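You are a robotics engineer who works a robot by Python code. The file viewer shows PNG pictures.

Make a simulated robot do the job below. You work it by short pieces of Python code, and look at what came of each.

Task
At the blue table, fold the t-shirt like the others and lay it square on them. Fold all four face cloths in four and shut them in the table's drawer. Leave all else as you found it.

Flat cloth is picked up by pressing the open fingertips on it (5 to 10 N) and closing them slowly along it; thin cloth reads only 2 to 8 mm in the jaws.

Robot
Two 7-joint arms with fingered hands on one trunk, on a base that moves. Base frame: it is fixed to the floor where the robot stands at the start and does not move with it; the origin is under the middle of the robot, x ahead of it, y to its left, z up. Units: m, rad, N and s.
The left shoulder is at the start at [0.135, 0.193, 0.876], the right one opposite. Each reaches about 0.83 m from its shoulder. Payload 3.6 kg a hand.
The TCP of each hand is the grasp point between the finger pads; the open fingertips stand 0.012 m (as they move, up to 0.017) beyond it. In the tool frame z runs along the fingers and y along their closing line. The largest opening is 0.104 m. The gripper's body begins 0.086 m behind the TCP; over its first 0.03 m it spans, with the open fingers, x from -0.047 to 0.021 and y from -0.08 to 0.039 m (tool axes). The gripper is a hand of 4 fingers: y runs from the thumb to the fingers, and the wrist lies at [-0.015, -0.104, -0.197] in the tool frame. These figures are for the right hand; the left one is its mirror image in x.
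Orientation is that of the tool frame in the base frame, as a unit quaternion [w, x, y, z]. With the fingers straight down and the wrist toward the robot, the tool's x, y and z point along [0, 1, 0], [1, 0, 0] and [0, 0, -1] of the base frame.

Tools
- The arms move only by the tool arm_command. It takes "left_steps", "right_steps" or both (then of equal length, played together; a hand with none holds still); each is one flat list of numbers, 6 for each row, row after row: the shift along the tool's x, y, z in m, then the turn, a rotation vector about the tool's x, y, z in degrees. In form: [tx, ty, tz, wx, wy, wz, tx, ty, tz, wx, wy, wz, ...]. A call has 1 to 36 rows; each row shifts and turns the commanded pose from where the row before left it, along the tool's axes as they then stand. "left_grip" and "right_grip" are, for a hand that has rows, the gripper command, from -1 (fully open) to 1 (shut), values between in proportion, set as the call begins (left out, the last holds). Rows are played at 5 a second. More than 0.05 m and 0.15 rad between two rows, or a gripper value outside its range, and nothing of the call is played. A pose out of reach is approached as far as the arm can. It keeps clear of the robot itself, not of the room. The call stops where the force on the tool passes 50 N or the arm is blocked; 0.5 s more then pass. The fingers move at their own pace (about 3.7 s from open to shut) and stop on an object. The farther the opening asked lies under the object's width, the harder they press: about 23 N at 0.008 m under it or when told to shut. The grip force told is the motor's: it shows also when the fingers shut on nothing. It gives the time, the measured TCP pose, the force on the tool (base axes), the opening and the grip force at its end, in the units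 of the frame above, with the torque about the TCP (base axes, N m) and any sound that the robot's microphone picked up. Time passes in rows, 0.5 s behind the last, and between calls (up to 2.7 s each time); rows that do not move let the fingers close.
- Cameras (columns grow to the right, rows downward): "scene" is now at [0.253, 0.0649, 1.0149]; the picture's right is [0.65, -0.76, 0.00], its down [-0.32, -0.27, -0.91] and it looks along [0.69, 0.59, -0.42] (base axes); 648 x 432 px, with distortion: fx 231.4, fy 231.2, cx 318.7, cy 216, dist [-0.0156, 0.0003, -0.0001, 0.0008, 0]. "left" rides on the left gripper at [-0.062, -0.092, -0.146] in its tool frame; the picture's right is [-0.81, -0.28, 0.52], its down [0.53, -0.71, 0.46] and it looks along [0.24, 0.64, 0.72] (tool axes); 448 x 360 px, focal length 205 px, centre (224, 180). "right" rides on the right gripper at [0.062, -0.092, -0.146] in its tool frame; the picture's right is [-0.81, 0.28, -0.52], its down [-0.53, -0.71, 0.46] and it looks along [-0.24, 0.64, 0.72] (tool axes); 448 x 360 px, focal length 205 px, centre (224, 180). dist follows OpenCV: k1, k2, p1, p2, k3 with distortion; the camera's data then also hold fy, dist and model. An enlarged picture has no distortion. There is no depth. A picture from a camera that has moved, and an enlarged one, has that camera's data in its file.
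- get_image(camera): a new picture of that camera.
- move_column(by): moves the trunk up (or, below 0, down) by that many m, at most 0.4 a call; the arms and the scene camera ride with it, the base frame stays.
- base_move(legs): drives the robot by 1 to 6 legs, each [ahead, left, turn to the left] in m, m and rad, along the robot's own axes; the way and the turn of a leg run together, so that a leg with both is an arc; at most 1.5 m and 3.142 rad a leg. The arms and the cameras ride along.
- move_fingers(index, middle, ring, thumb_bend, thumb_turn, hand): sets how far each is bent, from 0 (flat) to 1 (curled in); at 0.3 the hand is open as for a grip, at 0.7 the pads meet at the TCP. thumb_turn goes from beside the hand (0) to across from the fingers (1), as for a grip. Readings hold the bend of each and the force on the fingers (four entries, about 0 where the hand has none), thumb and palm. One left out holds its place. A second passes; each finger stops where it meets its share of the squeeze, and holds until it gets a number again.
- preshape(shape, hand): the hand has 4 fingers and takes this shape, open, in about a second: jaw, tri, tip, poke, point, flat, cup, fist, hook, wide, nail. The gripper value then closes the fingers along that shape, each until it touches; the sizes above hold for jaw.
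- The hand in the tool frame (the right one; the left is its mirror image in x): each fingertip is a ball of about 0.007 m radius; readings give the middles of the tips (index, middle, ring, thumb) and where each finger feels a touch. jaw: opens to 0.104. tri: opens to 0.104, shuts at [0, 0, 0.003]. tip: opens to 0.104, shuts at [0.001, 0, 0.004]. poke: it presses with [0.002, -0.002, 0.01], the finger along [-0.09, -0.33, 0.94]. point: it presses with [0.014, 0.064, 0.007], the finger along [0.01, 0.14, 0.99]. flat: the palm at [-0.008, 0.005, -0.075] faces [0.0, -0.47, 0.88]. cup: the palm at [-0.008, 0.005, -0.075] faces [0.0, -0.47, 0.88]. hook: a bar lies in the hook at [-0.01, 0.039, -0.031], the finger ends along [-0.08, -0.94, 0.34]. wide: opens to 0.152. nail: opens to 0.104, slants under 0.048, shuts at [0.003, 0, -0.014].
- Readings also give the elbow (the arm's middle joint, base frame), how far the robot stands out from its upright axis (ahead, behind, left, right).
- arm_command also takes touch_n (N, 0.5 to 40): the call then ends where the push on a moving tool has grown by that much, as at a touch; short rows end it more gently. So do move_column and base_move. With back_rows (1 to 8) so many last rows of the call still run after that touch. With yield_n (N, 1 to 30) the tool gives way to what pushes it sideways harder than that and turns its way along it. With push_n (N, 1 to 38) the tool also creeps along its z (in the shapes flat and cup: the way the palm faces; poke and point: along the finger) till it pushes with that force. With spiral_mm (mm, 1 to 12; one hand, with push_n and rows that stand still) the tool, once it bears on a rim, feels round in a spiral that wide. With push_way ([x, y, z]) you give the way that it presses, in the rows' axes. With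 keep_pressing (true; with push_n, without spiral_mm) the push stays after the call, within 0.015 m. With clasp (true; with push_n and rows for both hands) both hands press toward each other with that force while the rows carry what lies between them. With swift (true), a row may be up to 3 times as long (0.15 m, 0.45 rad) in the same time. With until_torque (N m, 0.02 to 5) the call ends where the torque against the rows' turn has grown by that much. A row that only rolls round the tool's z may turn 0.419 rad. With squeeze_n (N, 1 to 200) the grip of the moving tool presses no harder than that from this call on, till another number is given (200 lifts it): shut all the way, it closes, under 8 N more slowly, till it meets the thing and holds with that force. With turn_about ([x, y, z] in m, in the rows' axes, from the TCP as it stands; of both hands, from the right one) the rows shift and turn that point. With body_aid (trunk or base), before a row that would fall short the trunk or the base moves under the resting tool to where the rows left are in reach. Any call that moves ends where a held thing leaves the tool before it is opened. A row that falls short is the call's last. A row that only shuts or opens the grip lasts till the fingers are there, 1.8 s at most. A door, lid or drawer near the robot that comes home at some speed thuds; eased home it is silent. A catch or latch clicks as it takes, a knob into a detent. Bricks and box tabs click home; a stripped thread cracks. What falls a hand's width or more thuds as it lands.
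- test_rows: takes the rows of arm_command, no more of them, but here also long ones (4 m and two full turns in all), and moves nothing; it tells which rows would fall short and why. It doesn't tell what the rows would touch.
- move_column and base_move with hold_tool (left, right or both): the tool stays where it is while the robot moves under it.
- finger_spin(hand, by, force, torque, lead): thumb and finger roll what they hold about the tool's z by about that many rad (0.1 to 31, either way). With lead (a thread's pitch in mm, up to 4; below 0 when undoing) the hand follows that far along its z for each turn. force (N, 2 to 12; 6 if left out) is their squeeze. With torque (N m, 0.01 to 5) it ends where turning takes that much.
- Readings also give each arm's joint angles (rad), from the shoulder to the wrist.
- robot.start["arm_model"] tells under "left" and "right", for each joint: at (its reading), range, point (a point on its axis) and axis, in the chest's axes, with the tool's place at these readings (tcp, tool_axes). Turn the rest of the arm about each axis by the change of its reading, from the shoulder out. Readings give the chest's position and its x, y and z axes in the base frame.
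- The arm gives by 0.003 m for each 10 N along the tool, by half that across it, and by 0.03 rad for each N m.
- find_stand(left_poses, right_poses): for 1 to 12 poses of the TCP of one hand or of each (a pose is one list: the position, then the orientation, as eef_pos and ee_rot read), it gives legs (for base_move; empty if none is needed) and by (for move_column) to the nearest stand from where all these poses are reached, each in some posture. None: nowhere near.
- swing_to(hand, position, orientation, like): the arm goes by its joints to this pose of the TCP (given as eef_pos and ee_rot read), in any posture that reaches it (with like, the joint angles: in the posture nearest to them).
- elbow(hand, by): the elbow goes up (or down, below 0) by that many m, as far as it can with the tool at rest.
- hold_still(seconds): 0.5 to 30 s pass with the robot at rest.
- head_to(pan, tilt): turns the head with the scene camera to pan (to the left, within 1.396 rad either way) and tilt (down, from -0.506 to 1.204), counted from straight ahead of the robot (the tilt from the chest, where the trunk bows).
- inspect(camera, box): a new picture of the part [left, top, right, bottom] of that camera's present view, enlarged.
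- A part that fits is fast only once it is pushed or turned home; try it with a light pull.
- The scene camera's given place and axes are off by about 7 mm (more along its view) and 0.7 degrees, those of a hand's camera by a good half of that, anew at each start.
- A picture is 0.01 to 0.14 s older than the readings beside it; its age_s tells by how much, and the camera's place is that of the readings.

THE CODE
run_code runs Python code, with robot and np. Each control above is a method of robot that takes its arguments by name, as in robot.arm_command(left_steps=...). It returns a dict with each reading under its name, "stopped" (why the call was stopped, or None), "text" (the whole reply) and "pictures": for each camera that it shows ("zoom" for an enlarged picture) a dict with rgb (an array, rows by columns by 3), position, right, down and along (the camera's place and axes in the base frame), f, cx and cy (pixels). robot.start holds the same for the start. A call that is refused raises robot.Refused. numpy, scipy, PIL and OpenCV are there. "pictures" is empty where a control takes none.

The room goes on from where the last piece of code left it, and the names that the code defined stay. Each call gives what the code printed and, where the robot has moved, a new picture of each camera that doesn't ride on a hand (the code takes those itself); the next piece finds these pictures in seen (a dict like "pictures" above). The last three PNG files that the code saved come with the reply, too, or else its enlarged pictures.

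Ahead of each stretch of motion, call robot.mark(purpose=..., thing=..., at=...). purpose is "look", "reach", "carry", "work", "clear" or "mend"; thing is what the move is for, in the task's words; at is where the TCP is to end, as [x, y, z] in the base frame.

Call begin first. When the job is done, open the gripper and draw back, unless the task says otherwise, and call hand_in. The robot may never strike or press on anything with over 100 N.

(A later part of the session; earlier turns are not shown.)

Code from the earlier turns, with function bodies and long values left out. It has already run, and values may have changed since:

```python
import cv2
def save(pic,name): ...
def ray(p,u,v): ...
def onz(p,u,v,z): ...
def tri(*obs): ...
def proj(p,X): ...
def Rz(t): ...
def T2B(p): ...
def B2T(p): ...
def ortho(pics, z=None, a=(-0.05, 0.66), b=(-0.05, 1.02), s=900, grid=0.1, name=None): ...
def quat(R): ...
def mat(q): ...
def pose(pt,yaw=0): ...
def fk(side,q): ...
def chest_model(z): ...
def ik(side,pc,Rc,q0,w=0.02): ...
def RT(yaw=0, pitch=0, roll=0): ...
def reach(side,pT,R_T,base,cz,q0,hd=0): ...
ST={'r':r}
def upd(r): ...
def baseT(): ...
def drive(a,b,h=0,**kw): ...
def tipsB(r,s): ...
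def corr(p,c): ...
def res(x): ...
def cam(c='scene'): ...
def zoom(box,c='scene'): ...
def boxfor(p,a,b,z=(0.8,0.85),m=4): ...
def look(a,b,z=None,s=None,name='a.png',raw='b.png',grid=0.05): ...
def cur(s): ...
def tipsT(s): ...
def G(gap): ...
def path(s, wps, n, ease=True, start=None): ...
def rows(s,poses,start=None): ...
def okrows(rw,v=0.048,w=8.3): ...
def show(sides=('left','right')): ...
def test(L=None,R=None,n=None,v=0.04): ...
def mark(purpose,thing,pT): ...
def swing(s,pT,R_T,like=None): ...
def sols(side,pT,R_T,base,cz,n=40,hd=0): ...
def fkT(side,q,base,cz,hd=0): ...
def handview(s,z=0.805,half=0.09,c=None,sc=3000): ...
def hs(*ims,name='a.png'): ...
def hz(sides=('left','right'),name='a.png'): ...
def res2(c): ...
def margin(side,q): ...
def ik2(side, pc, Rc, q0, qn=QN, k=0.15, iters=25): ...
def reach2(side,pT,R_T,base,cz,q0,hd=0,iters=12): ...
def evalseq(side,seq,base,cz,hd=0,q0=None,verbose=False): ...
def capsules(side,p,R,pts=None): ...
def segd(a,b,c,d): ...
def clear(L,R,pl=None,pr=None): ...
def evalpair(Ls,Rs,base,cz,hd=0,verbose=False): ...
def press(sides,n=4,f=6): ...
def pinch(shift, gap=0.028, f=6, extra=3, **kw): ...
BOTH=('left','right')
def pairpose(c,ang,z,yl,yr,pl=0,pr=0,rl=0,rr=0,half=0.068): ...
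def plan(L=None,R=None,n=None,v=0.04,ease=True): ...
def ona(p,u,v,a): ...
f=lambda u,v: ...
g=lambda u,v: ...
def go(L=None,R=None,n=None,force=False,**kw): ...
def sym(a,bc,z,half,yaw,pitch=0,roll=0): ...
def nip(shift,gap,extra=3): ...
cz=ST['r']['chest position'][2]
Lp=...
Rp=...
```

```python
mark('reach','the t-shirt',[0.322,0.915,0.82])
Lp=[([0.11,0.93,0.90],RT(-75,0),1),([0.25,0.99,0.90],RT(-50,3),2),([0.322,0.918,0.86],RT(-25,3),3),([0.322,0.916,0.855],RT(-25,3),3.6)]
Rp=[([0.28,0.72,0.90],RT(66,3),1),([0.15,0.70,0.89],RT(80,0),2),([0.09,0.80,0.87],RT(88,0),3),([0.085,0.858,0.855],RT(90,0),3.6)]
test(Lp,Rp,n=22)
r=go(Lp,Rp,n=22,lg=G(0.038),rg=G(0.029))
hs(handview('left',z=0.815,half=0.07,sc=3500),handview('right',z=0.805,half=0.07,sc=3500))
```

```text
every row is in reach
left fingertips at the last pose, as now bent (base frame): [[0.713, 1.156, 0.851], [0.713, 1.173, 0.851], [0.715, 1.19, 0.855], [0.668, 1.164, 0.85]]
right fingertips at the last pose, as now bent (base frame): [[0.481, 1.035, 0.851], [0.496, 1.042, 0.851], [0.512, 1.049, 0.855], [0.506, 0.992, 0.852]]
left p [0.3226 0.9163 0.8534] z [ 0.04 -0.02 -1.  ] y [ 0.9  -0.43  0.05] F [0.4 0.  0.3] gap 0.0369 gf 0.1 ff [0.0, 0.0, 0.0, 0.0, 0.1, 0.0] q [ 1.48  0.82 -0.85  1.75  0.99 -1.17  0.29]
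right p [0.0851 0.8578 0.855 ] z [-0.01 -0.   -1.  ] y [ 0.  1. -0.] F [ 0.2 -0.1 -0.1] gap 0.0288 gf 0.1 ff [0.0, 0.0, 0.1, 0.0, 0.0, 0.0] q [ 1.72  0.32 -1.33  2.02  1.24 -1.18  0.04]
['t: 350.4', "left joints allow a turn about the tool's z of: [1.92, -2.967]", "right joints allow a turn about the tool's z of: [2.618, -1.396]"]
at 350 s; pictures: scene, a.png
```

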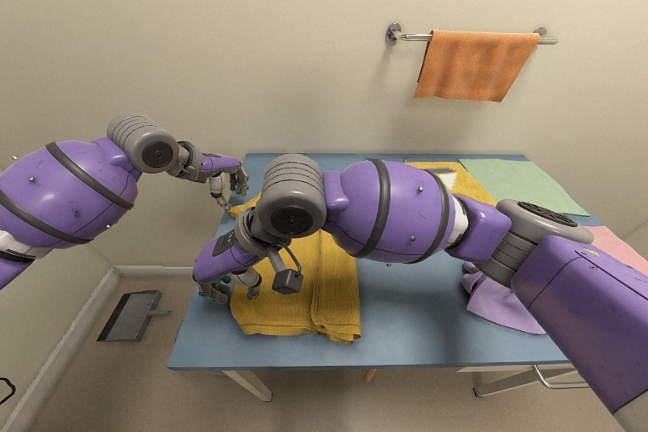

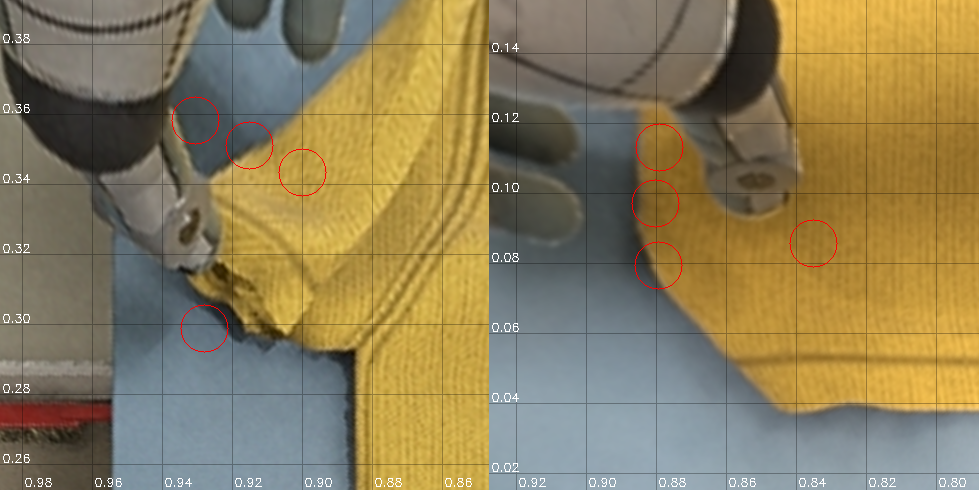

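```python
r=go([([0.323,0.908,0.8205],RT(-25,3))],[([0.086,0.857,0.819],RT(90))],n=5,quiet=True)
press(['right'],4,7)
mark('work','the t-shirt',[0.36,0.70,0.835])
pinch({'right':-1},gap=0.029,f=7)
nip({'left':-0.3},0.038)
r=go([([0.335,0.908,0.85],RT(-25,3)),([0.352,0.89,0.872],RT(-25,3))],[([0.085,0.836,0.842],RT(90,3))],n=6)
assert ST['r']['left_gripper_force']>15 and ST['r']['right_gripper_force']>15
Rp=[([0.083,0.824,0.848],RT(90,7),1),([0.082,0.810,0.848],RT(90,12),2),([0.081,0.795,0.841],RT(90,18),3),([0.080,0.784,0.829],RT(90,22),4)]
Lp=[([0.358,0.85,0.888],RT(-25,2,3),1),([0.36,0.80,0.893],RT(-25,0,6),2),([0.36,0.75,0.875],RT(-25,0,10),3),([0.36,0.705,0.840],RT(-25,0,12),4)]
test(Lp,Rp,n=15)
r=go(Lp,Rp,n=15)
hs(cv2.resize(cam('left')['rgb'],None,fx=1.4,fy=1.4),cv2.resize(cam('right')['rgb'],None,fx=1.4,fy=1.4));zz=look((0.0,0.55),(0.5,0.96),z=0.806,name='c.png')
```

```text
right p [0.086  0.8574 0.8132] z [ 0.    0.01 -1.  ] y [-0.01  1.    0.01] F [-0.3 -0.5  8.2] gap 0.0294 gf 0.0 ff [0.1, 0.1, 0.1, 0.1, 0.1, 0.0] q [ 1.66  0.34 -1.39  1.98  1.16 -1.1  -0.02]
['t: 352.8', "right joints allow a turn about the tool's z of: [1.396, -1.222]"]
right p [0.086  0.8431 0.8137] z [ 0.    0.01 -1.  ] y [-0.01  1.    0.01] F [ 0.6 -0.1  6.5] gap 0.0 gf 23.2 ff [0.0, 0.1, 0.0, 0.0, 0.0, 0.0] q [ 1.65  0.38 -1.38  2.02  1.18 -1.1  -0.03]
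['t: 354.8', "right joints allow a turn about the tool's z of: [1.396, -1.396]"]
left p [0.3176 0.91   0.8211] z [ 0.05 -0.02 -1.  ] y [ 0.91 -0.42  0.05] F [ 0.2 -0.4  0.5] gap 0.0 gf 23.2 ff [0.0, 0.0, 0.1, 0.0, 0.0, 0.1] q [ 1.43  0.82 -0.89  1.76  0.92 -1.1   0.33]
['t: 359.0', "left joints allow a turn about the tool's z of: [1.92, -3.142]"]
left p [0.352  0.8902 0.8719] z [ 0.05 -0.03 -1.  ] y [ 0.91 -0.42  0.05] F [-1.7 -0.6 -0.3] gap 0.0 gf 23.2 ff [0.0, 0.0, 0.1, 0.1, 0.0, 0.0] q [ 1.58  0.71 -0.88  1.63  0.97 -1.2   0.29]
right p [0.0853 0.8357 0.839 ] z [-0.    0.05 -1.  ] y [0.   1.   0.05] F [1.8 0.9 0.1] gap 0.0 gf 22.9 ff [0.0, 0.1, 0.0, 0.0, 0.0, 0.0] q [ 1.66  0.43 -1.33  2.08  1.22 -1.1  -0.02]
['t: 360.6', "left joints allow a turn about the tool's z of: [1.571, -2.618]", "right joints allow a turn about the tool's z of: [1.396, -1.396]"]
every row is in reach
left fingertips at the last pose, as now bent (base frame): [[0.811, 0.979, 0.834], [0.813, 0.996, 0.838], [0.809, 1.012, 0.844], [0.798, 0.985, 0.835]]
right fingertips at the last pose, as now bent (base frame): [[0.511, 0.949, 0.826], [0.529, 0.956, 0.826], [0.546, 0.956, 0.829], [0.523, 0.938, 0.822]]
left p [0.3585 0.7053 0.8391] z [ 0.08  0.19 -0.98] y [ 0.91 -0.42 -0.  ] F [-4.3  1.5  0.3] gap 0.0 gf 23.0 ff [0.0, 0.1, 0.0, 0.0, 0.1, 0.0] q [ 1.71  0.19 -1.15  1.39  0.57 -1.36  0.55]
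right p [0.0812 0.7831 0.8297] z [ 0.    0.37 -0.93] y [0.   0.93 0.37] F [ 4.1 -1.   0.5] gap 0.0 gf 23.1 ff [0.0, 0.0, 0.0, 0.0, 0.0, 0.0] q [ 1.42  0.77 -1.22  2.19  1.43 -0.73 -0.44]
['t: 364.1', "left joints allow a turn about the tool's z of: [1.222, -1.396]", "right joints allow a turn about the tool's z of: [1.745, -0.873]"]
at 364 s; pictures: scene, a.png, c.png, b.png
```

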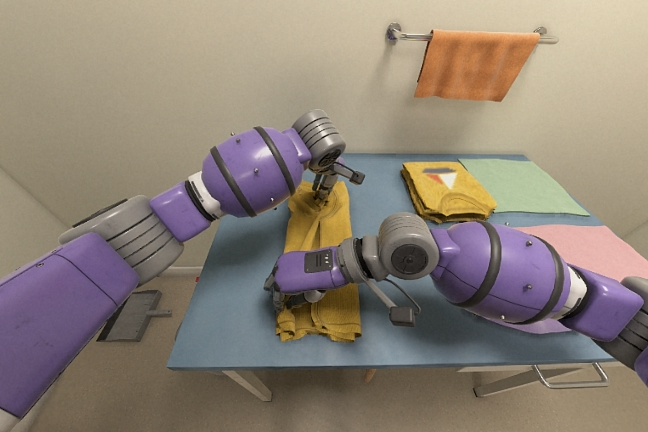

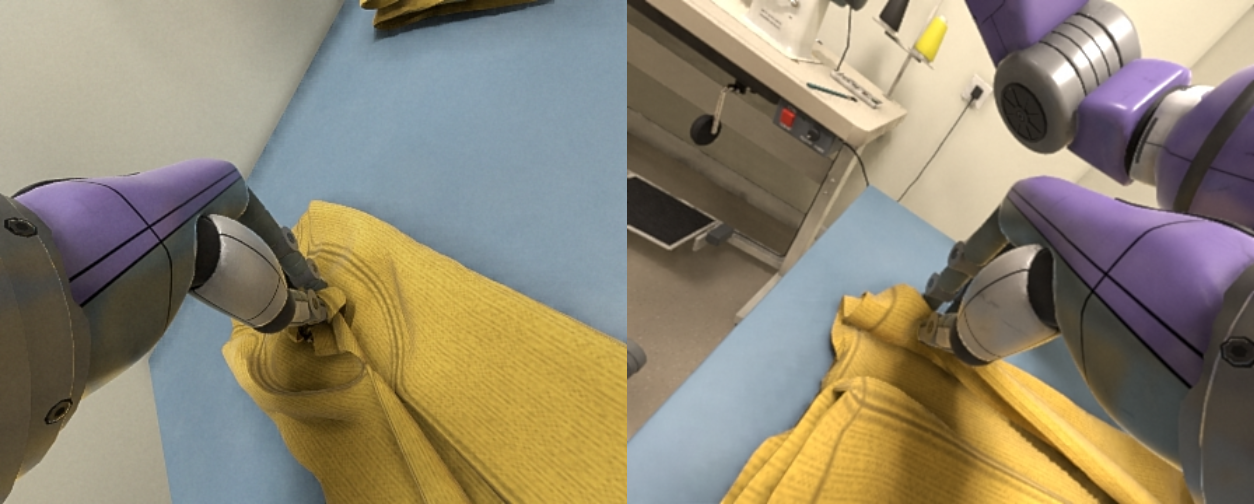

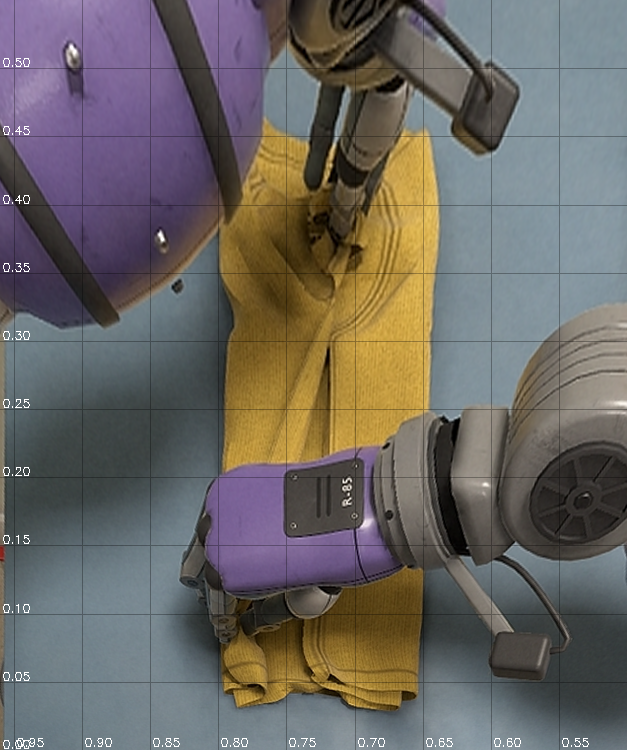

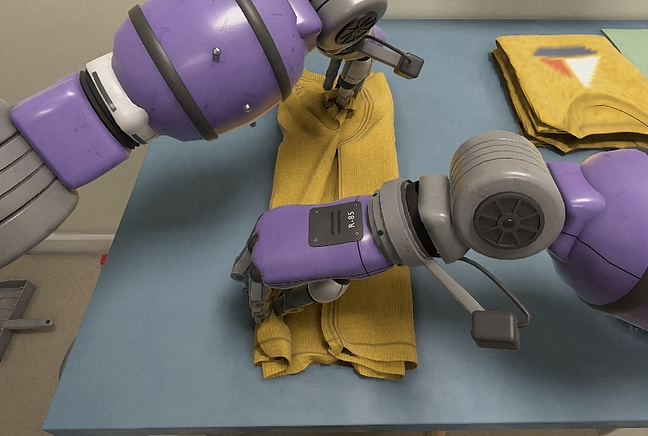

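```python
mark('mend','the t-shirt',[0.338,0.742,0.836])
Lp=[([0.342,0.76,0.868],RT(-25,0,8),1),([0.335,0.845,0.872],RT(-25,0,2),2.2),([0.337,0.79,0.868],RT(-25,0,7),3.2),([0.340,0.745,0.838],RT(-30,0,10),4.2)]
Rp=[([0.083,0.803,0.836],RT(90,16),1),([0.084,0.835,0.832],RT(90,8),2.2),([0.084,0.812,0.836],RT(90,14),3.2),([0.084,0.795,0.827],RT(90,20),4.2)]
r=go(Lp,Rp,n=18)
hs(cv2.resize(cam('left')['rgb'],None,fx=1.4,fy=1.4),cv2.resize(cam('right')['rgb'],None,fx=1.4,fy=1.4));zz=look((0.0,0.55),(0.5,0.96),z=0.806,name='c.png')
```

```text
left p [0.3409 0.7448 0.8381] z [ 0.09  0.15 -0.99] y [ 0.86 -0.51  0.  ] F [-0.4  0.3  0.4] gap 0.0 gf 22.8 ff [0.1, 0.0, 0.1, 0.0, 0.0, 0.1] q [ 1.65  0.35 -1.1   1.56  0.66 -1.32  0.45]
right p [0.0832 0.7956 0.8265] z [ 0.    0.34 -0.94] y [-0.    0.94  0.34] F [0.4 0.1 0.3] gap 0.0 gf 23.1 ff [0.0, 0.1, 0.0, 0.0, 0.1, 0.0] q [ 1.45  0.72 -1.25  2.16  1.37 -0.75 -0.38]
['t: 368.0', "left joints allow a turn about the tool's z of: [1.571, -2.094]", "right joints allow a turn about the tool's z of: [1.745, -0.698]"]
at 368 s; pictures: scene, a.png, c.png, b.png
```

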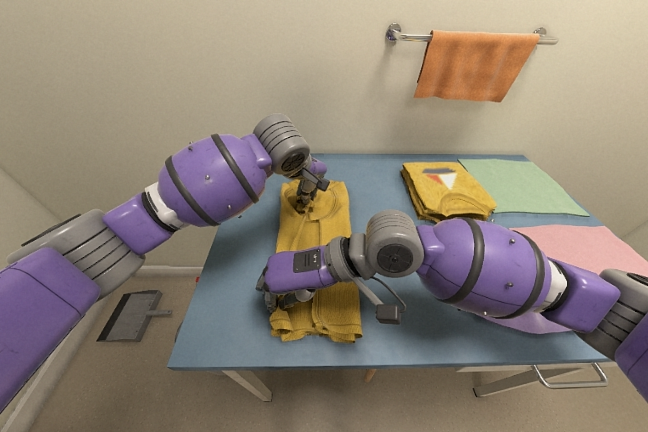

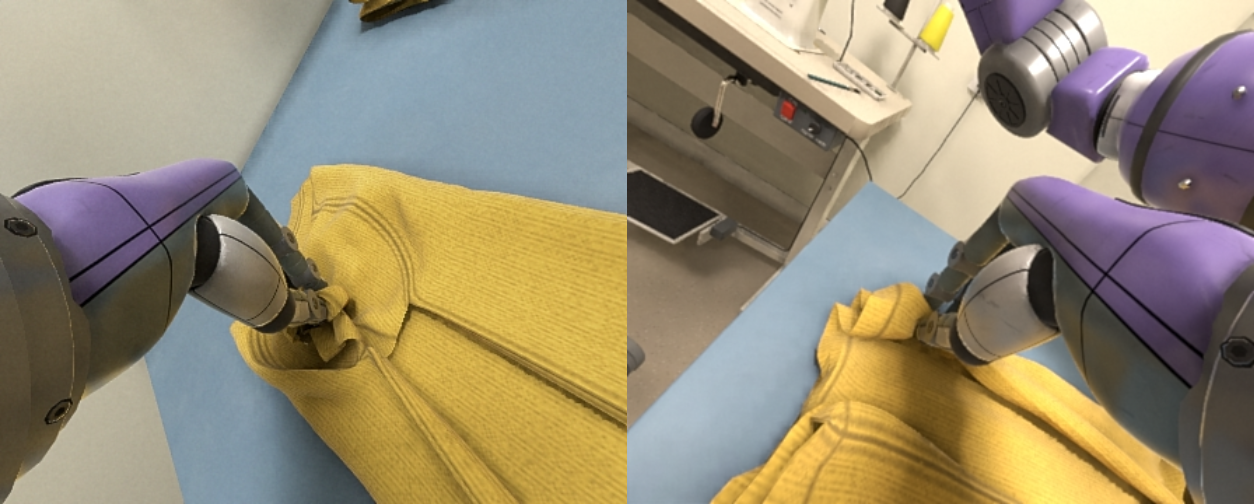

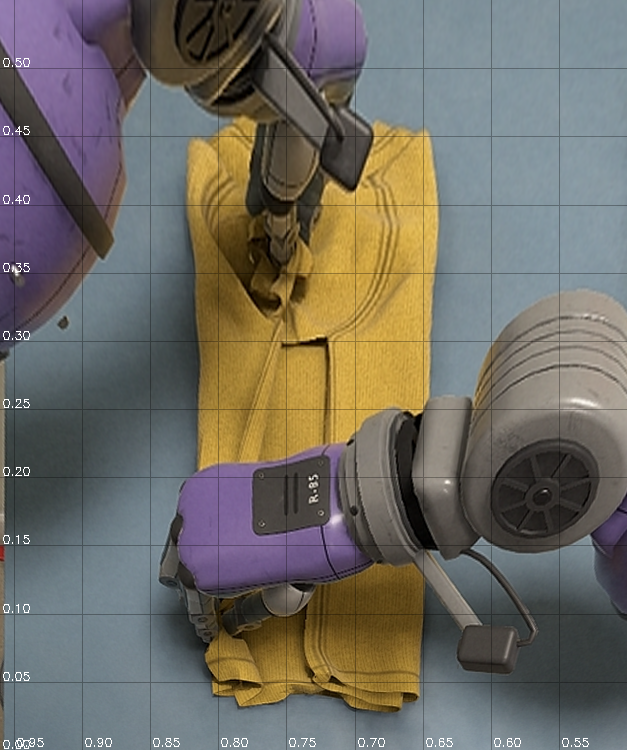

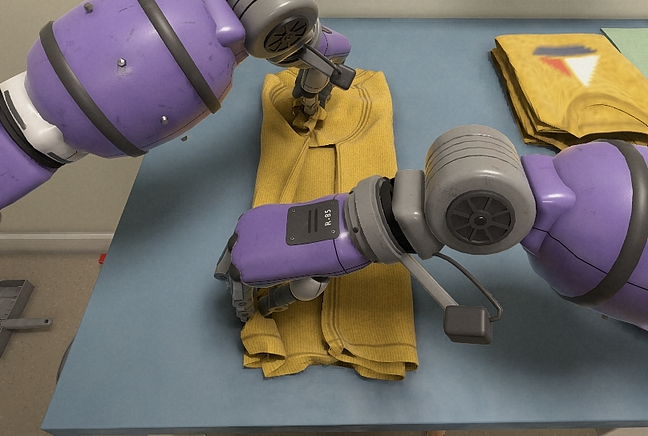

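```python
Rp=[([0.082,0.783,0.827],RT(90,10),1),([0.078,0.765,0.826],RT(90,-2),2),([0.072,0.718,0.826],RT(90,-8),3.2),([0.075,0.70,0.875],RT(85,0),4)]
Lp=[([0.342,0.740,0.838],RT(-36,0,6),1),([0.344,0.728,0.837],RT(-46,3,2),2),([0.346,0.668,0.836],RT(-58,8,0),3.2),([0.34,0.67,0.885],RT(-58,5,0),4)]
test(Lp,Rp,n=17)
r=go(Lp,Rp,n=17,ease=False,lg=G(0.034),rg=G(0.03))
mark('reach','the t-shirt hem',[0.07,0.73,0.86])
Lp=[([0.27,0.80,0.91],RT(-45,5),1),([0.12,0.86,0.90],RT(-35,0),2)];Rp=[([0.09,0.64,0.895],RT(60,0),1),([0.12,0.60,0.90],RT(35,0),2)]
r=go(Lp,Rp,n=12)
hs(cv2.resize(cam('left')['rgb'],None,fx=1.4,fy=1.4),cv2.resize(cam('right')['rgb'],None,fx=1.4,fy=1.4));zz=look((0.0,0.55),(0.5,0.96),z=0.808,name='c.png')
```

```text
every row is in reach
left fingertips at the last pose, as now bent (base frame): [[0.804, 0.937, 0.881], [0.815, 0.952, 0.881], [0.82, 0.967, 0.884], [0.796, 0.95, 0.88]]
right fingertips at the last pose, as now bent (base frame): [[0.541, 0.869, 0.869], [0.559, 0.875, 0.869], [0.575, 0.875, 0.874], [0.552, 0.857, 0.871]]
left p [0.3397 0.6704 0.8849] z [ 0.05 -0.07 -1.  ] y [ 0.53 -0.84  0.09] F [ 0.3  0.1 -0.2] gap 0.0343 gf 0.0 ff [0.1, 0.0, 0.0, 0.0, 0.0, 0.0] q [ 1.73  0.25 -1.01  1.34  1.14 -1.15 -0.12]
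right p [0.0749 0.7001 0.8747] z [-0.  0. -1.] y [0.08 1.   0.  ] F [ 0.2  0.4 -0.4] gap 0.0328 gf 0.0 ff [0.1, 0.0, 0.0, 0.0, 0.1, 0.0] q [ 1.69  0.88 -1.2   2.35  1.44 -1.13 -0.1 ]
['t: 372.0', "left joints allow a turn about the tool's z of: [0.873, -2.269]", "right joints allow a turn about the tool's z of: [0.349, -3.491]"]
left p [0.1224 0.8609 0.8997] z [-0.  0. -1.] y [ 0.82 -0.58 -0.  ] F [ 0.3 -0.3  0.3] gap 0.0343 gf 0.0 ff [0.0, 0.0, 0.0, 0.0, 0.1, 0.1] q [ 1.45  1.07 -0.84  2.51  1.07 -1.38  0.67]
right p [0.1201 0.6001 0.8998] z [-0.  0. -1.] y [0.82 0.57 0.  ] F [0.2 0.4 0.3] gap 0.0328 gf 0.0 ff [0.0, 0.0, 0.1, 0.0, 0.0, 0.1] q [ 1.69  1.19 -1.11  2.51  1.11 -1.22  0.7 ]
['t: 375.2', "left joints allow a turn about the tool's z of: [3.84, 0.0]", "right joints allow a turn about the tool's z of: [0.0, -3.84]"]
at 375 s; pictures: scene, a.png, c.png, b.png
```

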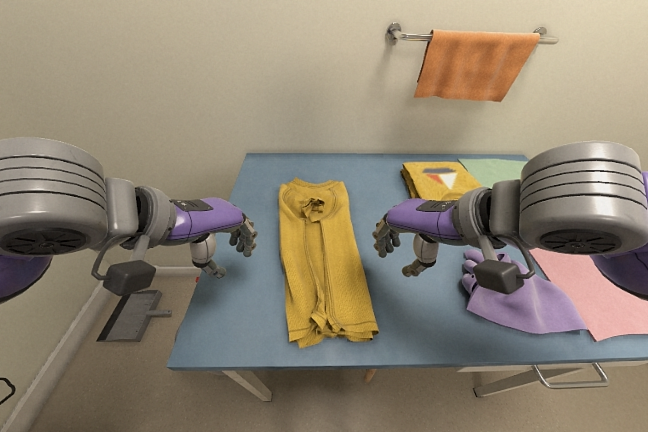

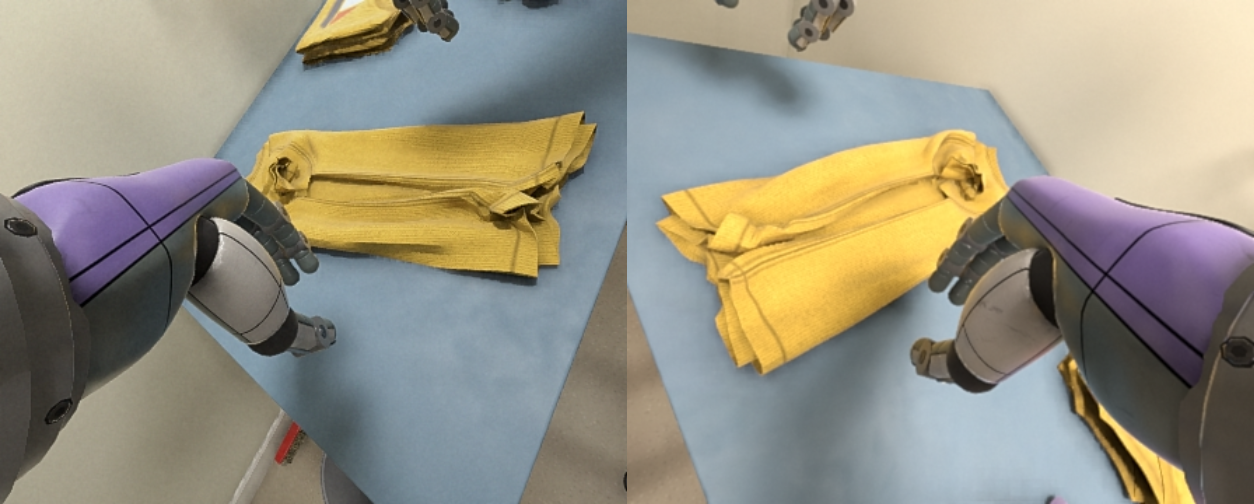

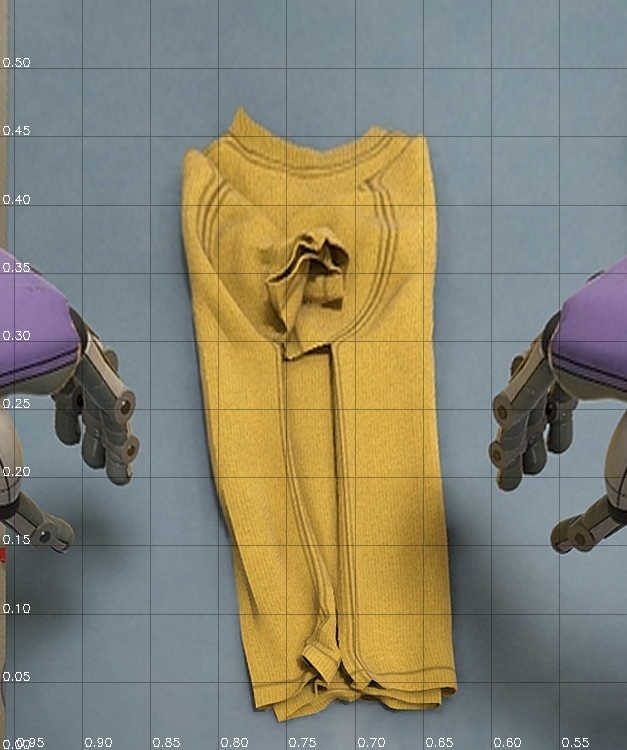

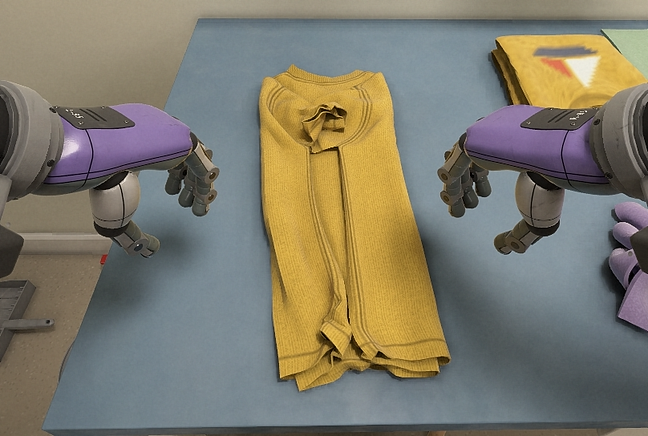

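```python
p=cam();pL,pR=cam('left'),cam('right')
zs_=zoom(boxfor(p,(0.28,0.42),(0.67,0.80),(0.8,0.85)));zl_=zoom(boxfor(pL,(0.28,0.42),(0.67,0.80),(0.8,0.85)),'left');zr_=zoom(boxfor(pR,(0.28,0.42),(0.67,0.80),(0.8,0.85)),'right')
save(zs_,'a.png');hs(cv2.resize(zl_['rgb'],None,fx=1.4,fy=1.4),cv2.resize(zr_['rgb'],None,fx=1.4,fy=1.4),name='b.png')
```

```text
at 375 s; pictures: a.png, b.png
```

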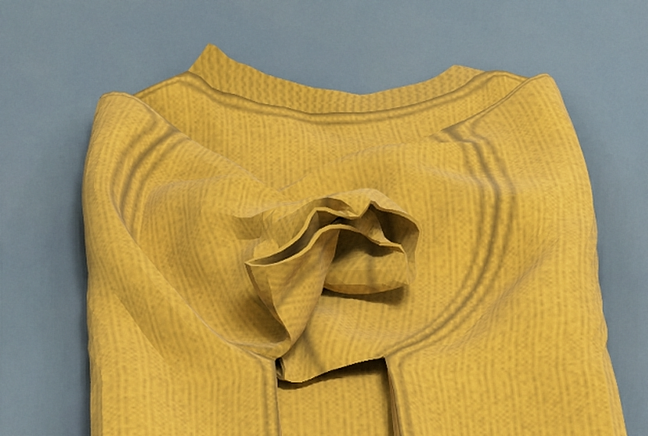

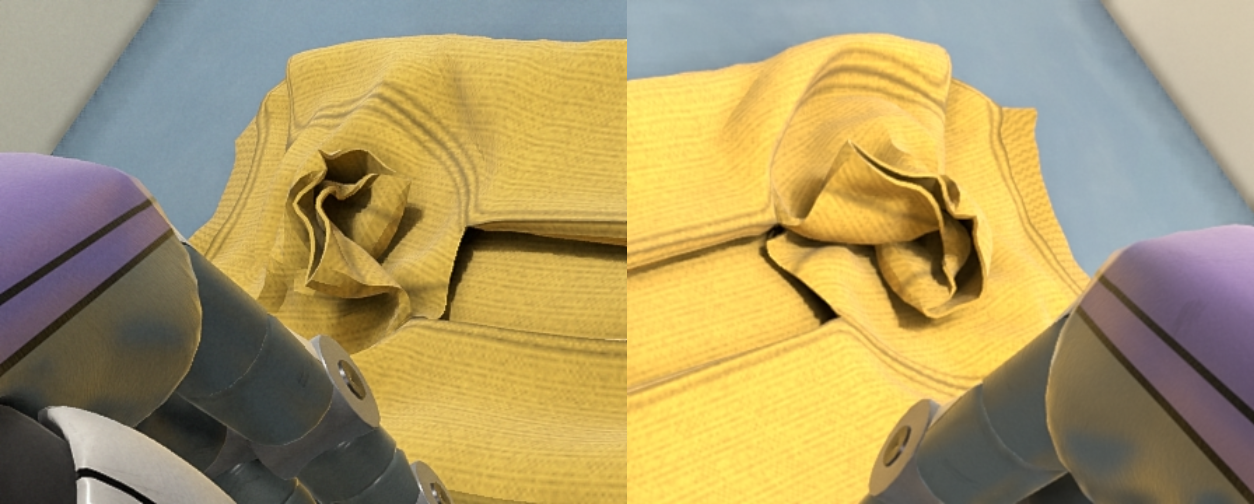

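```python
for nm,o in dict(under=[(zs_,246,264),(zl_,*f(307,288)),(zr_,*g(850,142))],tip=[(zs_,405,250),(zl_,*f(393,173)),(zr_,*g(955,292))],mid=[(zs_,373,201),(zl_,*f(322,152)),(zr_,*g(976,216))],mid2=[(zs_,322,228),(zl_,*f(318,212)),(zr_,*g(915,186))],
   rsl=[(zs_,297,383),(zl_,*f(444,315)),(zr_,*g(765,245))],shL=[(zs_,107,94),(zr_,*g(947,50))],shR=[(zs_,547,74),(zl_,*f(290,57))],colL=[(zs_,210,43),(zr_,*g(1038,108))]).items():
    x_,e=tri(*o);print(nm,B2T(x_),e)
```

```text
under [0.3062 0.7626 0.8424] [0.0009, 0.0009, 0.0011]
tip [0.3225 0.7102 0.8312] [0.0015, 0.0022, 0.0008]
mid [0.3232 0.7222 0.8536] [0.0013, 0.0005, 0.001]
mid2 [0.3153 0.7395 0.848 ] [0.0024, 0.0009, 0.0022]
rsl [0.2781 0.7475 0.816 ] [0.002, 0.0012, 0.0017]
shL [0.4198 0.8185 0.8228] [0.0005, 0.0005]
shR [0.44   0.6517 0.8172] [0.0011, 0.0011]
colL [0.4383 0.7808 0.8315] [0.0004, 0.0004]
at 375 s; pictures: none, as the robot has not moved
```

```python
mark('mend','the t-shirt sleeve',[0.36,0.678,0.83])
Rp=[([0.25,0.69,0.915],RT(18,0)),([0.320,0.726,0.885],RT(8,0)),([0.320,0.726,0.840],RT(8,0))]
r=go(None,Rp,n=13,rg=G(0.04),quiet=True)
nip({'right':0},0.04)
r=go(None,[([0.340,0.705,0.843],RT(22,0),1),([0.358,0.684,0.830],RT(38,0),2)],n=7)
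z0=zoom([90,110,320,295],'right')
r=go(None,[([0.359,0.682,0.830],RT(38,0),1),([0.362,0.676,0.830],RT(38,0),1.8),([0.368,0.640,0.829],RT(40,0),3),([0.33,0.61,0.90],RT(40,4),4.2)],n=14,ease=False,rg=G(0.032))
hs(z0['rgb'],cam('left')['rgb'],cam('right')['rgb']);zz=look((0.0,0.55),(0.5,0.96),z=0.808,name='c.png')
```

```text
right p [0.3206 0.7252 0.8403] z [ 0. -0. -1.] y [0.99 0.14 0.  ] F [ 0.2 -0.1  0.1] gap 0.0 gf 23.3 ff [0.0, 0.0, 0.0, 0.0, 0.0, 0.1] q [ 1.76  0.41 -1.29  1.66  0.68 -1.38  1.04]
['t: 384.2', "right joints allow a turn about the tool's z of: [1.92, -1.92]"]
right p [0.3581 0.6833 0.8297] z [-0. -0. -1.] y [ 0.79  0.61 -0.  ] F [0.1 0.3 0. ] gap 0.0 gf 23.3 ff [0.0, 0.1, 0.0, 0.0, 0.1, 0.1] q [ 1.78  0.52 -1.26  1.41  1.13 -1.01  0.2 ]
['t: 386.0', "right joints allow a turn about the tool's z of: [2.094, -1.047]"]
right p [0.3295 0.6101 0.9003] z [ 0.05  0.04 -1.  ] y [0.76 0.64 0.07] F [-0.2  0.3  0.2] gap 0.032 gf 0.1 ff [0.0, 0.0, 0.0, 0.0, 0.0, 0.1] q [ 1.82  0.79 -1.17  1.66  1.29 -1.05  0.11]
['t: 389.5', "right joints allow a turn about the tool's z of: [2.967, -1.571]"]
at 389 s; pictures: scene, a.png, c.png, b.png
```

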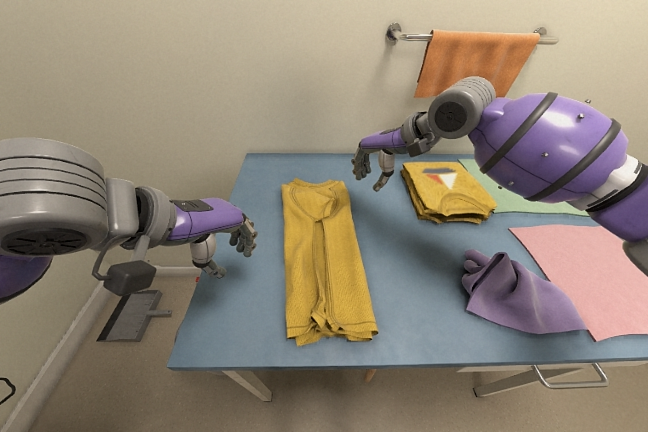

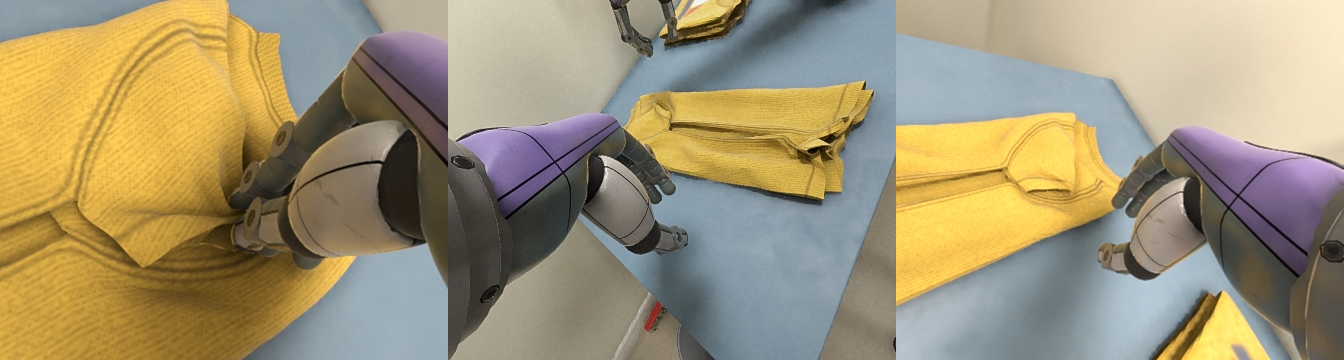

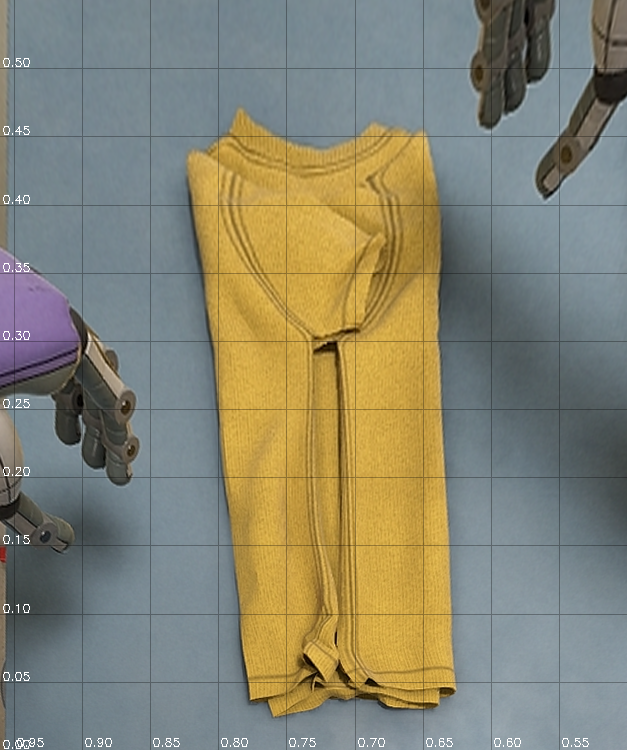

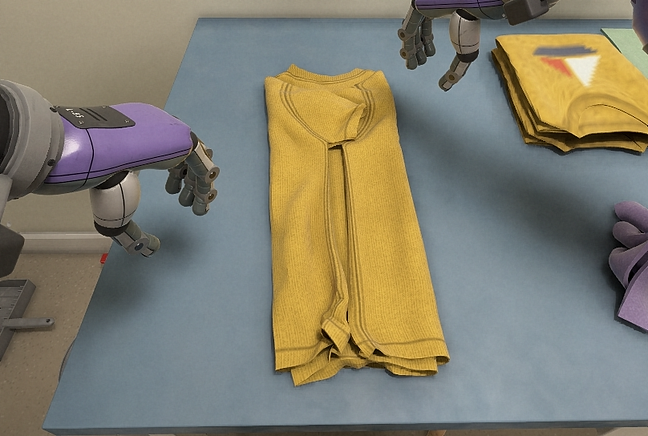

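```python
mark('reach','the t-shirt hem',[0.058,0.703,0.815])
r=drive(-0.385,0.715,hold_tool='left');show()
Ls=[([0.056,0.757,0.815],RT(-35))];Rs=[([0.058,0.648,0.815],RT(35))]
print(evalpair(Ls,Rs,baseT()[:2],cz))
Lp=[([0.058,0.758,0.855],RT(-35))];Rp=[([0.058,0.647,0.855],RT(35))]
test(Lp,Rp)
r=go(Lp,Rp,lg=G(0.032),rg=G(0.032))
hs(handview('left',z=0.81,half=0.07,sc=3500),handview('right',z=0.81,half=0.07,sc=3500))
```

```text
base [-0.3892  0.7106 -0.0046]
left p [0.1203 0.86   0.8999] z [-0.  0. -1.] y [ 0.82 -0.58 -0.  ] F [0.  0.  0.2] gap 0.0343 gf 0.0 ff [0.0, 0.0, 0.0, 0.0, 0.0, 0.0] q [ 1.54  0.96 -0.86  2.1   1.14 -1.3   0.38]
right p [0.2228 0.5878 0.8997] z [ 0.05  0.04 -1.  ] y [0.76 0.64 0.07] F [-0.   0.4  0. ] gap 0.032 gf 0.0 ff [0.0, 0.0, 0.0, 0.0, 0.0, 0.0] q [ 1.82  0.79 -1.17  1.66  1.29 -1.05  0.11]
['t: 392.3']
(0.25, 0.24, [0.045])
every row is in reach
left fingertips at the last pose, as now bent (base frame): [[0.533, 0.902, 0.851], [0.537, 0.919, 0.851], [0.541, 0.935, 0.855], [0.486, 0.918, 0.852]]
right fingertips at the last pose, as now bent (base frame): [[0.562, 0.834, 0.851], [0.576, 0.825, 0.851], [0.59, 0.818, 0.855], [0.542, 0.791, 0.852]]
left p [0.0576 0.7577 0.855 ] z [ 0.  0. -1.] y [ 0.82 -0.57  0.  ] F [0.2 0.1 0.3] gap 0.0335 gf 0.1 ff [0.1, 0.1, 0.0, 0.1, 0.1, 0.1] q [ 1.46  0.72 -1.02  2.3   0.79 -1.46  0.72]
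right p [0.0575 0.6479 0.8557] z [ 0. -0. -1.] y [0.82 0.58 0.  ] F [ 0.3 -0.1  0. ] gap 0.032 gf 0.0 ff [0.0, 0.0, 0.0, 0.0, 0.0, 0.0] q [ 1.67  0.86 -1.25  2.31  0.87 -1.27  0.79]
['t: 394.4', "left joints allow a turn about the tool's z of: [3.84, -1.92]", "right joints allow a turn about the tool's z of: [1.92, -3.84]"]
at 394 s; pictures: scene, a.png
```

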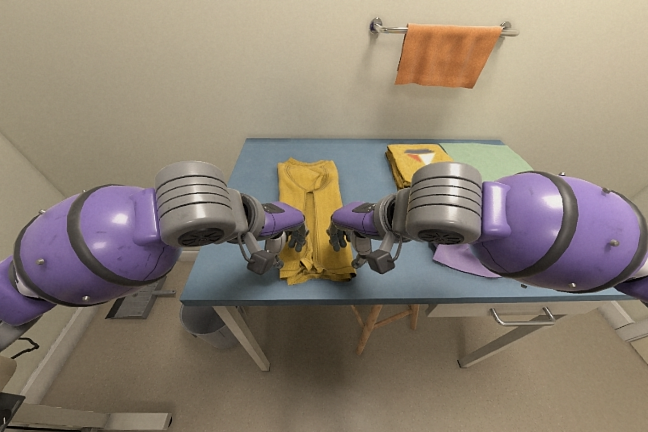

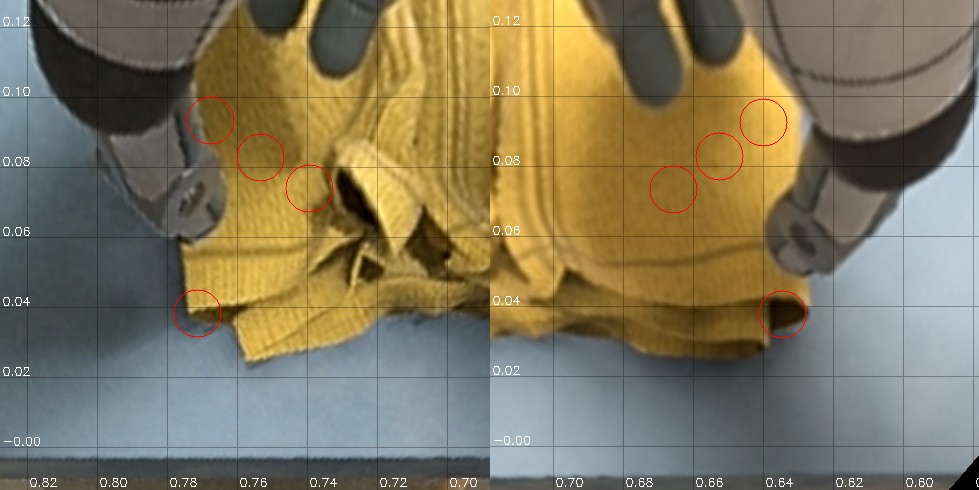

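```python
r=go([([0.061,0.756,0.822],RT(-35))],[([0.061,0.650,0.822],RT(35))],n=4,quiet=True)
press(BOTH,5,7)
mark('work','the t-shirt',[0.445,0.73,0.85])
pinch({'left':0.7,'right':0.7},gap=0.032,f=7)
pl,_=cur('left');pr,_=cur('right');print(pl[1]-pr[1])
seq=[sym(0.085,0.704,0.865,0.049,35,0,0),sym(0.125,0.708,0.912,0.050,35,0,0),sym(0.175,0.712,0.935,0.051,35,-2,0)]
Lp,Rp=[list(x) for x in zip(*seq)]
r=go(Lp,Rp,n=11)
hz();p=cam();save(zoom(boxfor(p,(0.1,0.5),(0.58,0.86),(0.8,0.96))),'b.png')
```

```text
left p [0.0616 0.7558 0.8148] z [ 0. -0. -1.] y [ 0.82 -0.58  0.01] F [0.1 0.4 6.7] gap 0.0331 gf 0.1 ff [0.0, 0.1, 0.0, 0.0, 0.0, 0.0] q [ 1.37  0.72 -1.06  2.25  0.69 -1.35  0.68]
right p [0.0616 0.6493 0.8149] z [ 0.01  0.   -1.  ] y [0.82 0.57 0.01] F [ 0.6 -1.   6. ] gap 0.0309 gf 0.0 ff [0.1, 0.1, 0.1, 0.0, 0.1, 0.0] q [ 1.57  0.86 -1.29  2.26  0.75 -1.19  0.78]
['t: 397.0', "left joints allow a turn about the tool's z of: [3.84, -0.873]", "right joints allow a turn about the tool's z of: [2.094, -3.665]"]
left p [0.0705 0.75   0.8144] z [ 0.  0. -1.] y [ 0.82 -0.58  0.  ] F [0.2 1.1 6.4] gap 0.0 gf 22.7 ff [0.1, 0.0, 0.0, 0.0, 0.0, 0.0] q [ 1.39  0.69 -1.07  2.21  0.69 -1.36  0.67]
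right p [0.0698 0.657  0.8152] z [ 0.01  0.   -1.  ] y [0.82 0.57 0.01] F [-0.5  1.1  5.6] gap 0.0 gf 22.8 ff [0.0, 0.0, 0.0, 0.1, 0.0, 0.0] q [ 1.59  0.82 -1.29  2.22  0.76 -1.2   0.77]
['t: 399.2', "left joints allow a turn about the tool's z of: [3.665, -0.873]", "right joints allow a turn about the tool's z of: [1.047, -3.665]"]
0.09306859148753277
left p [0.1751 0.7628 0.9323] z [-0.02  0.01 -1.  ] y [ 0.82 -0.57 -0.03] F [-0.1  0.  -0.1] gap 0.0 gf 22.6 ff [0.0, 0.0, 0.0, 0.0, 0.0, 0.0] q [ 1.71  0.55 -0.92  1.82  1.02 -1.49  0.43]
right p [0.1763 0.6594 0.9306] z [-0.04 -0.02 -1.  ] y [ 0.82  0.57 -0.04] F [-0.1  0.4 -0.3] gap 0.0 gf 22.8 ff [0.0, 0.0, 0.0, 0.0, 0.1, 0.0] q [ 1.88  0.63 -1.16  1.8   1.16 -1.33  0.48]
['t: 401.8', "left joints allow a turn about the tool's z of: [1.92, -1.047]", "right joints allow a turn about the tool's z of: [1.047, -1.92]"]
at 402 s; pictures: scene, a.png, b.png
```

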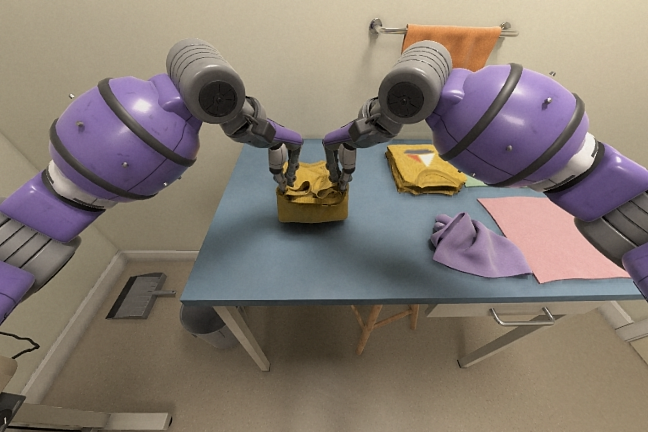

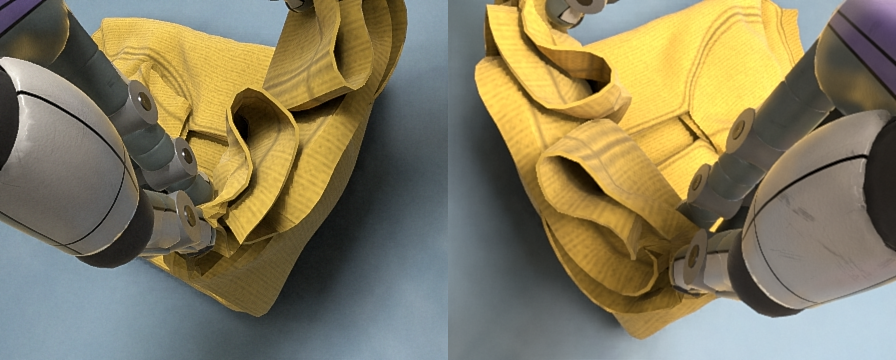

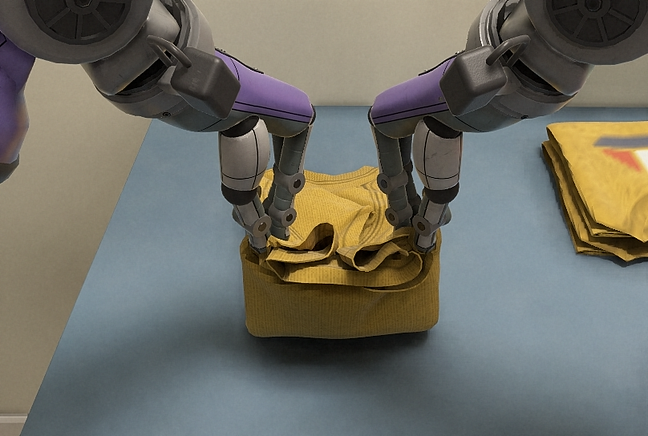

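```python
r=drive(-0.245,0.725);show()
seq=[sym(0.385,0.730,0.900,0.058,32,-6,0),sym(0.445,0.732,0.848,0.060,30,-8,0)]
Lp,Rp=[list(x) for x in zip(*seq)]
test(Lp,Rp,n=10)
r=go(Lp,Rp,n=10)
hz();zz=look((0.2,0.56),(0.56,0.9),z=0.815,name='c.png')
```

```text
base [-0.2395  0.7311 -0.0056]
left p [0.3189 0.777  0.932 ] z [-0.03  0.02 -1.  ] y [ 0.82 -0.57 -0.03] F [ 0.6 -0.1 -0.2] gap 0.0 gf 22.9 ff [0.0, 0.0, 0.0, 0.0, 0.0, 0.0] q [ 1.71  0.55 -0.92  1.82  1.02 -1.49  0.43]
right p [0.3201 0.6735 0.9303] z [-0.04 -0.02 -1.  ] y [ 0.82  0.57 -0.04] F [ 0.4  0.5 -0.1] gap 0.0 gf 22.4 ff [0.0, 0.1, 0.1, 0.0, 0.1, 0.0] q [ 1.88  0.63 -1.16  1.8   1.16 -1.32  0.48]
['t: 403.7']
every row is in reach
left fingertips at the last pose, as now bent (base frame): [[0.852, 1.09, 0.844], [0.852, 1.106, 0.845], [0.856, 1.125, 0.848], [0.841, 1.098, 0.846]]
right fingertips at the last pose, as now bent (base frame): [[0.897, 0.993, 0.842], [0.912, 0.985, 0.843], [0.922, 0.971, 0.848], [0.894, 0.977, 0.846]]
left p [0.4448 0.7913 0.8481] z [-0.12  0.07 -0.99] y [ 0.86 -0.5  -0.14] F [ 0.2 -0.4  0.3] gap 0.0 gf 22.6 ff [0.0, 0.0, 0.0, 0.0, 0.0, 0.0] q [ 1.78  0.27 -0.98  1.01  0.98 -1.27  0.06]
right p [0.445  0.6712 0.8479] z [-0.12 -0.07 -0.99] y [ 0.86  0.49 -0.14] F [0.2 0.4 0.1] gap 0.0 gf 22.9 ff [0.0, 0.0, 0.1, 0.0, 0.0, 0.0] q [ 1.88  0.28 -1.2   0.98  1.14 -1.18  0.11]
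['t: 406.1', "left joints allow a turn about the tool's z of: [0.524, -0.873]", "right joints allow a turn about the tool's z of: [0.873, -0.524]"]
at 406 s; pictures: scene, a.png, c.png, b.png
```

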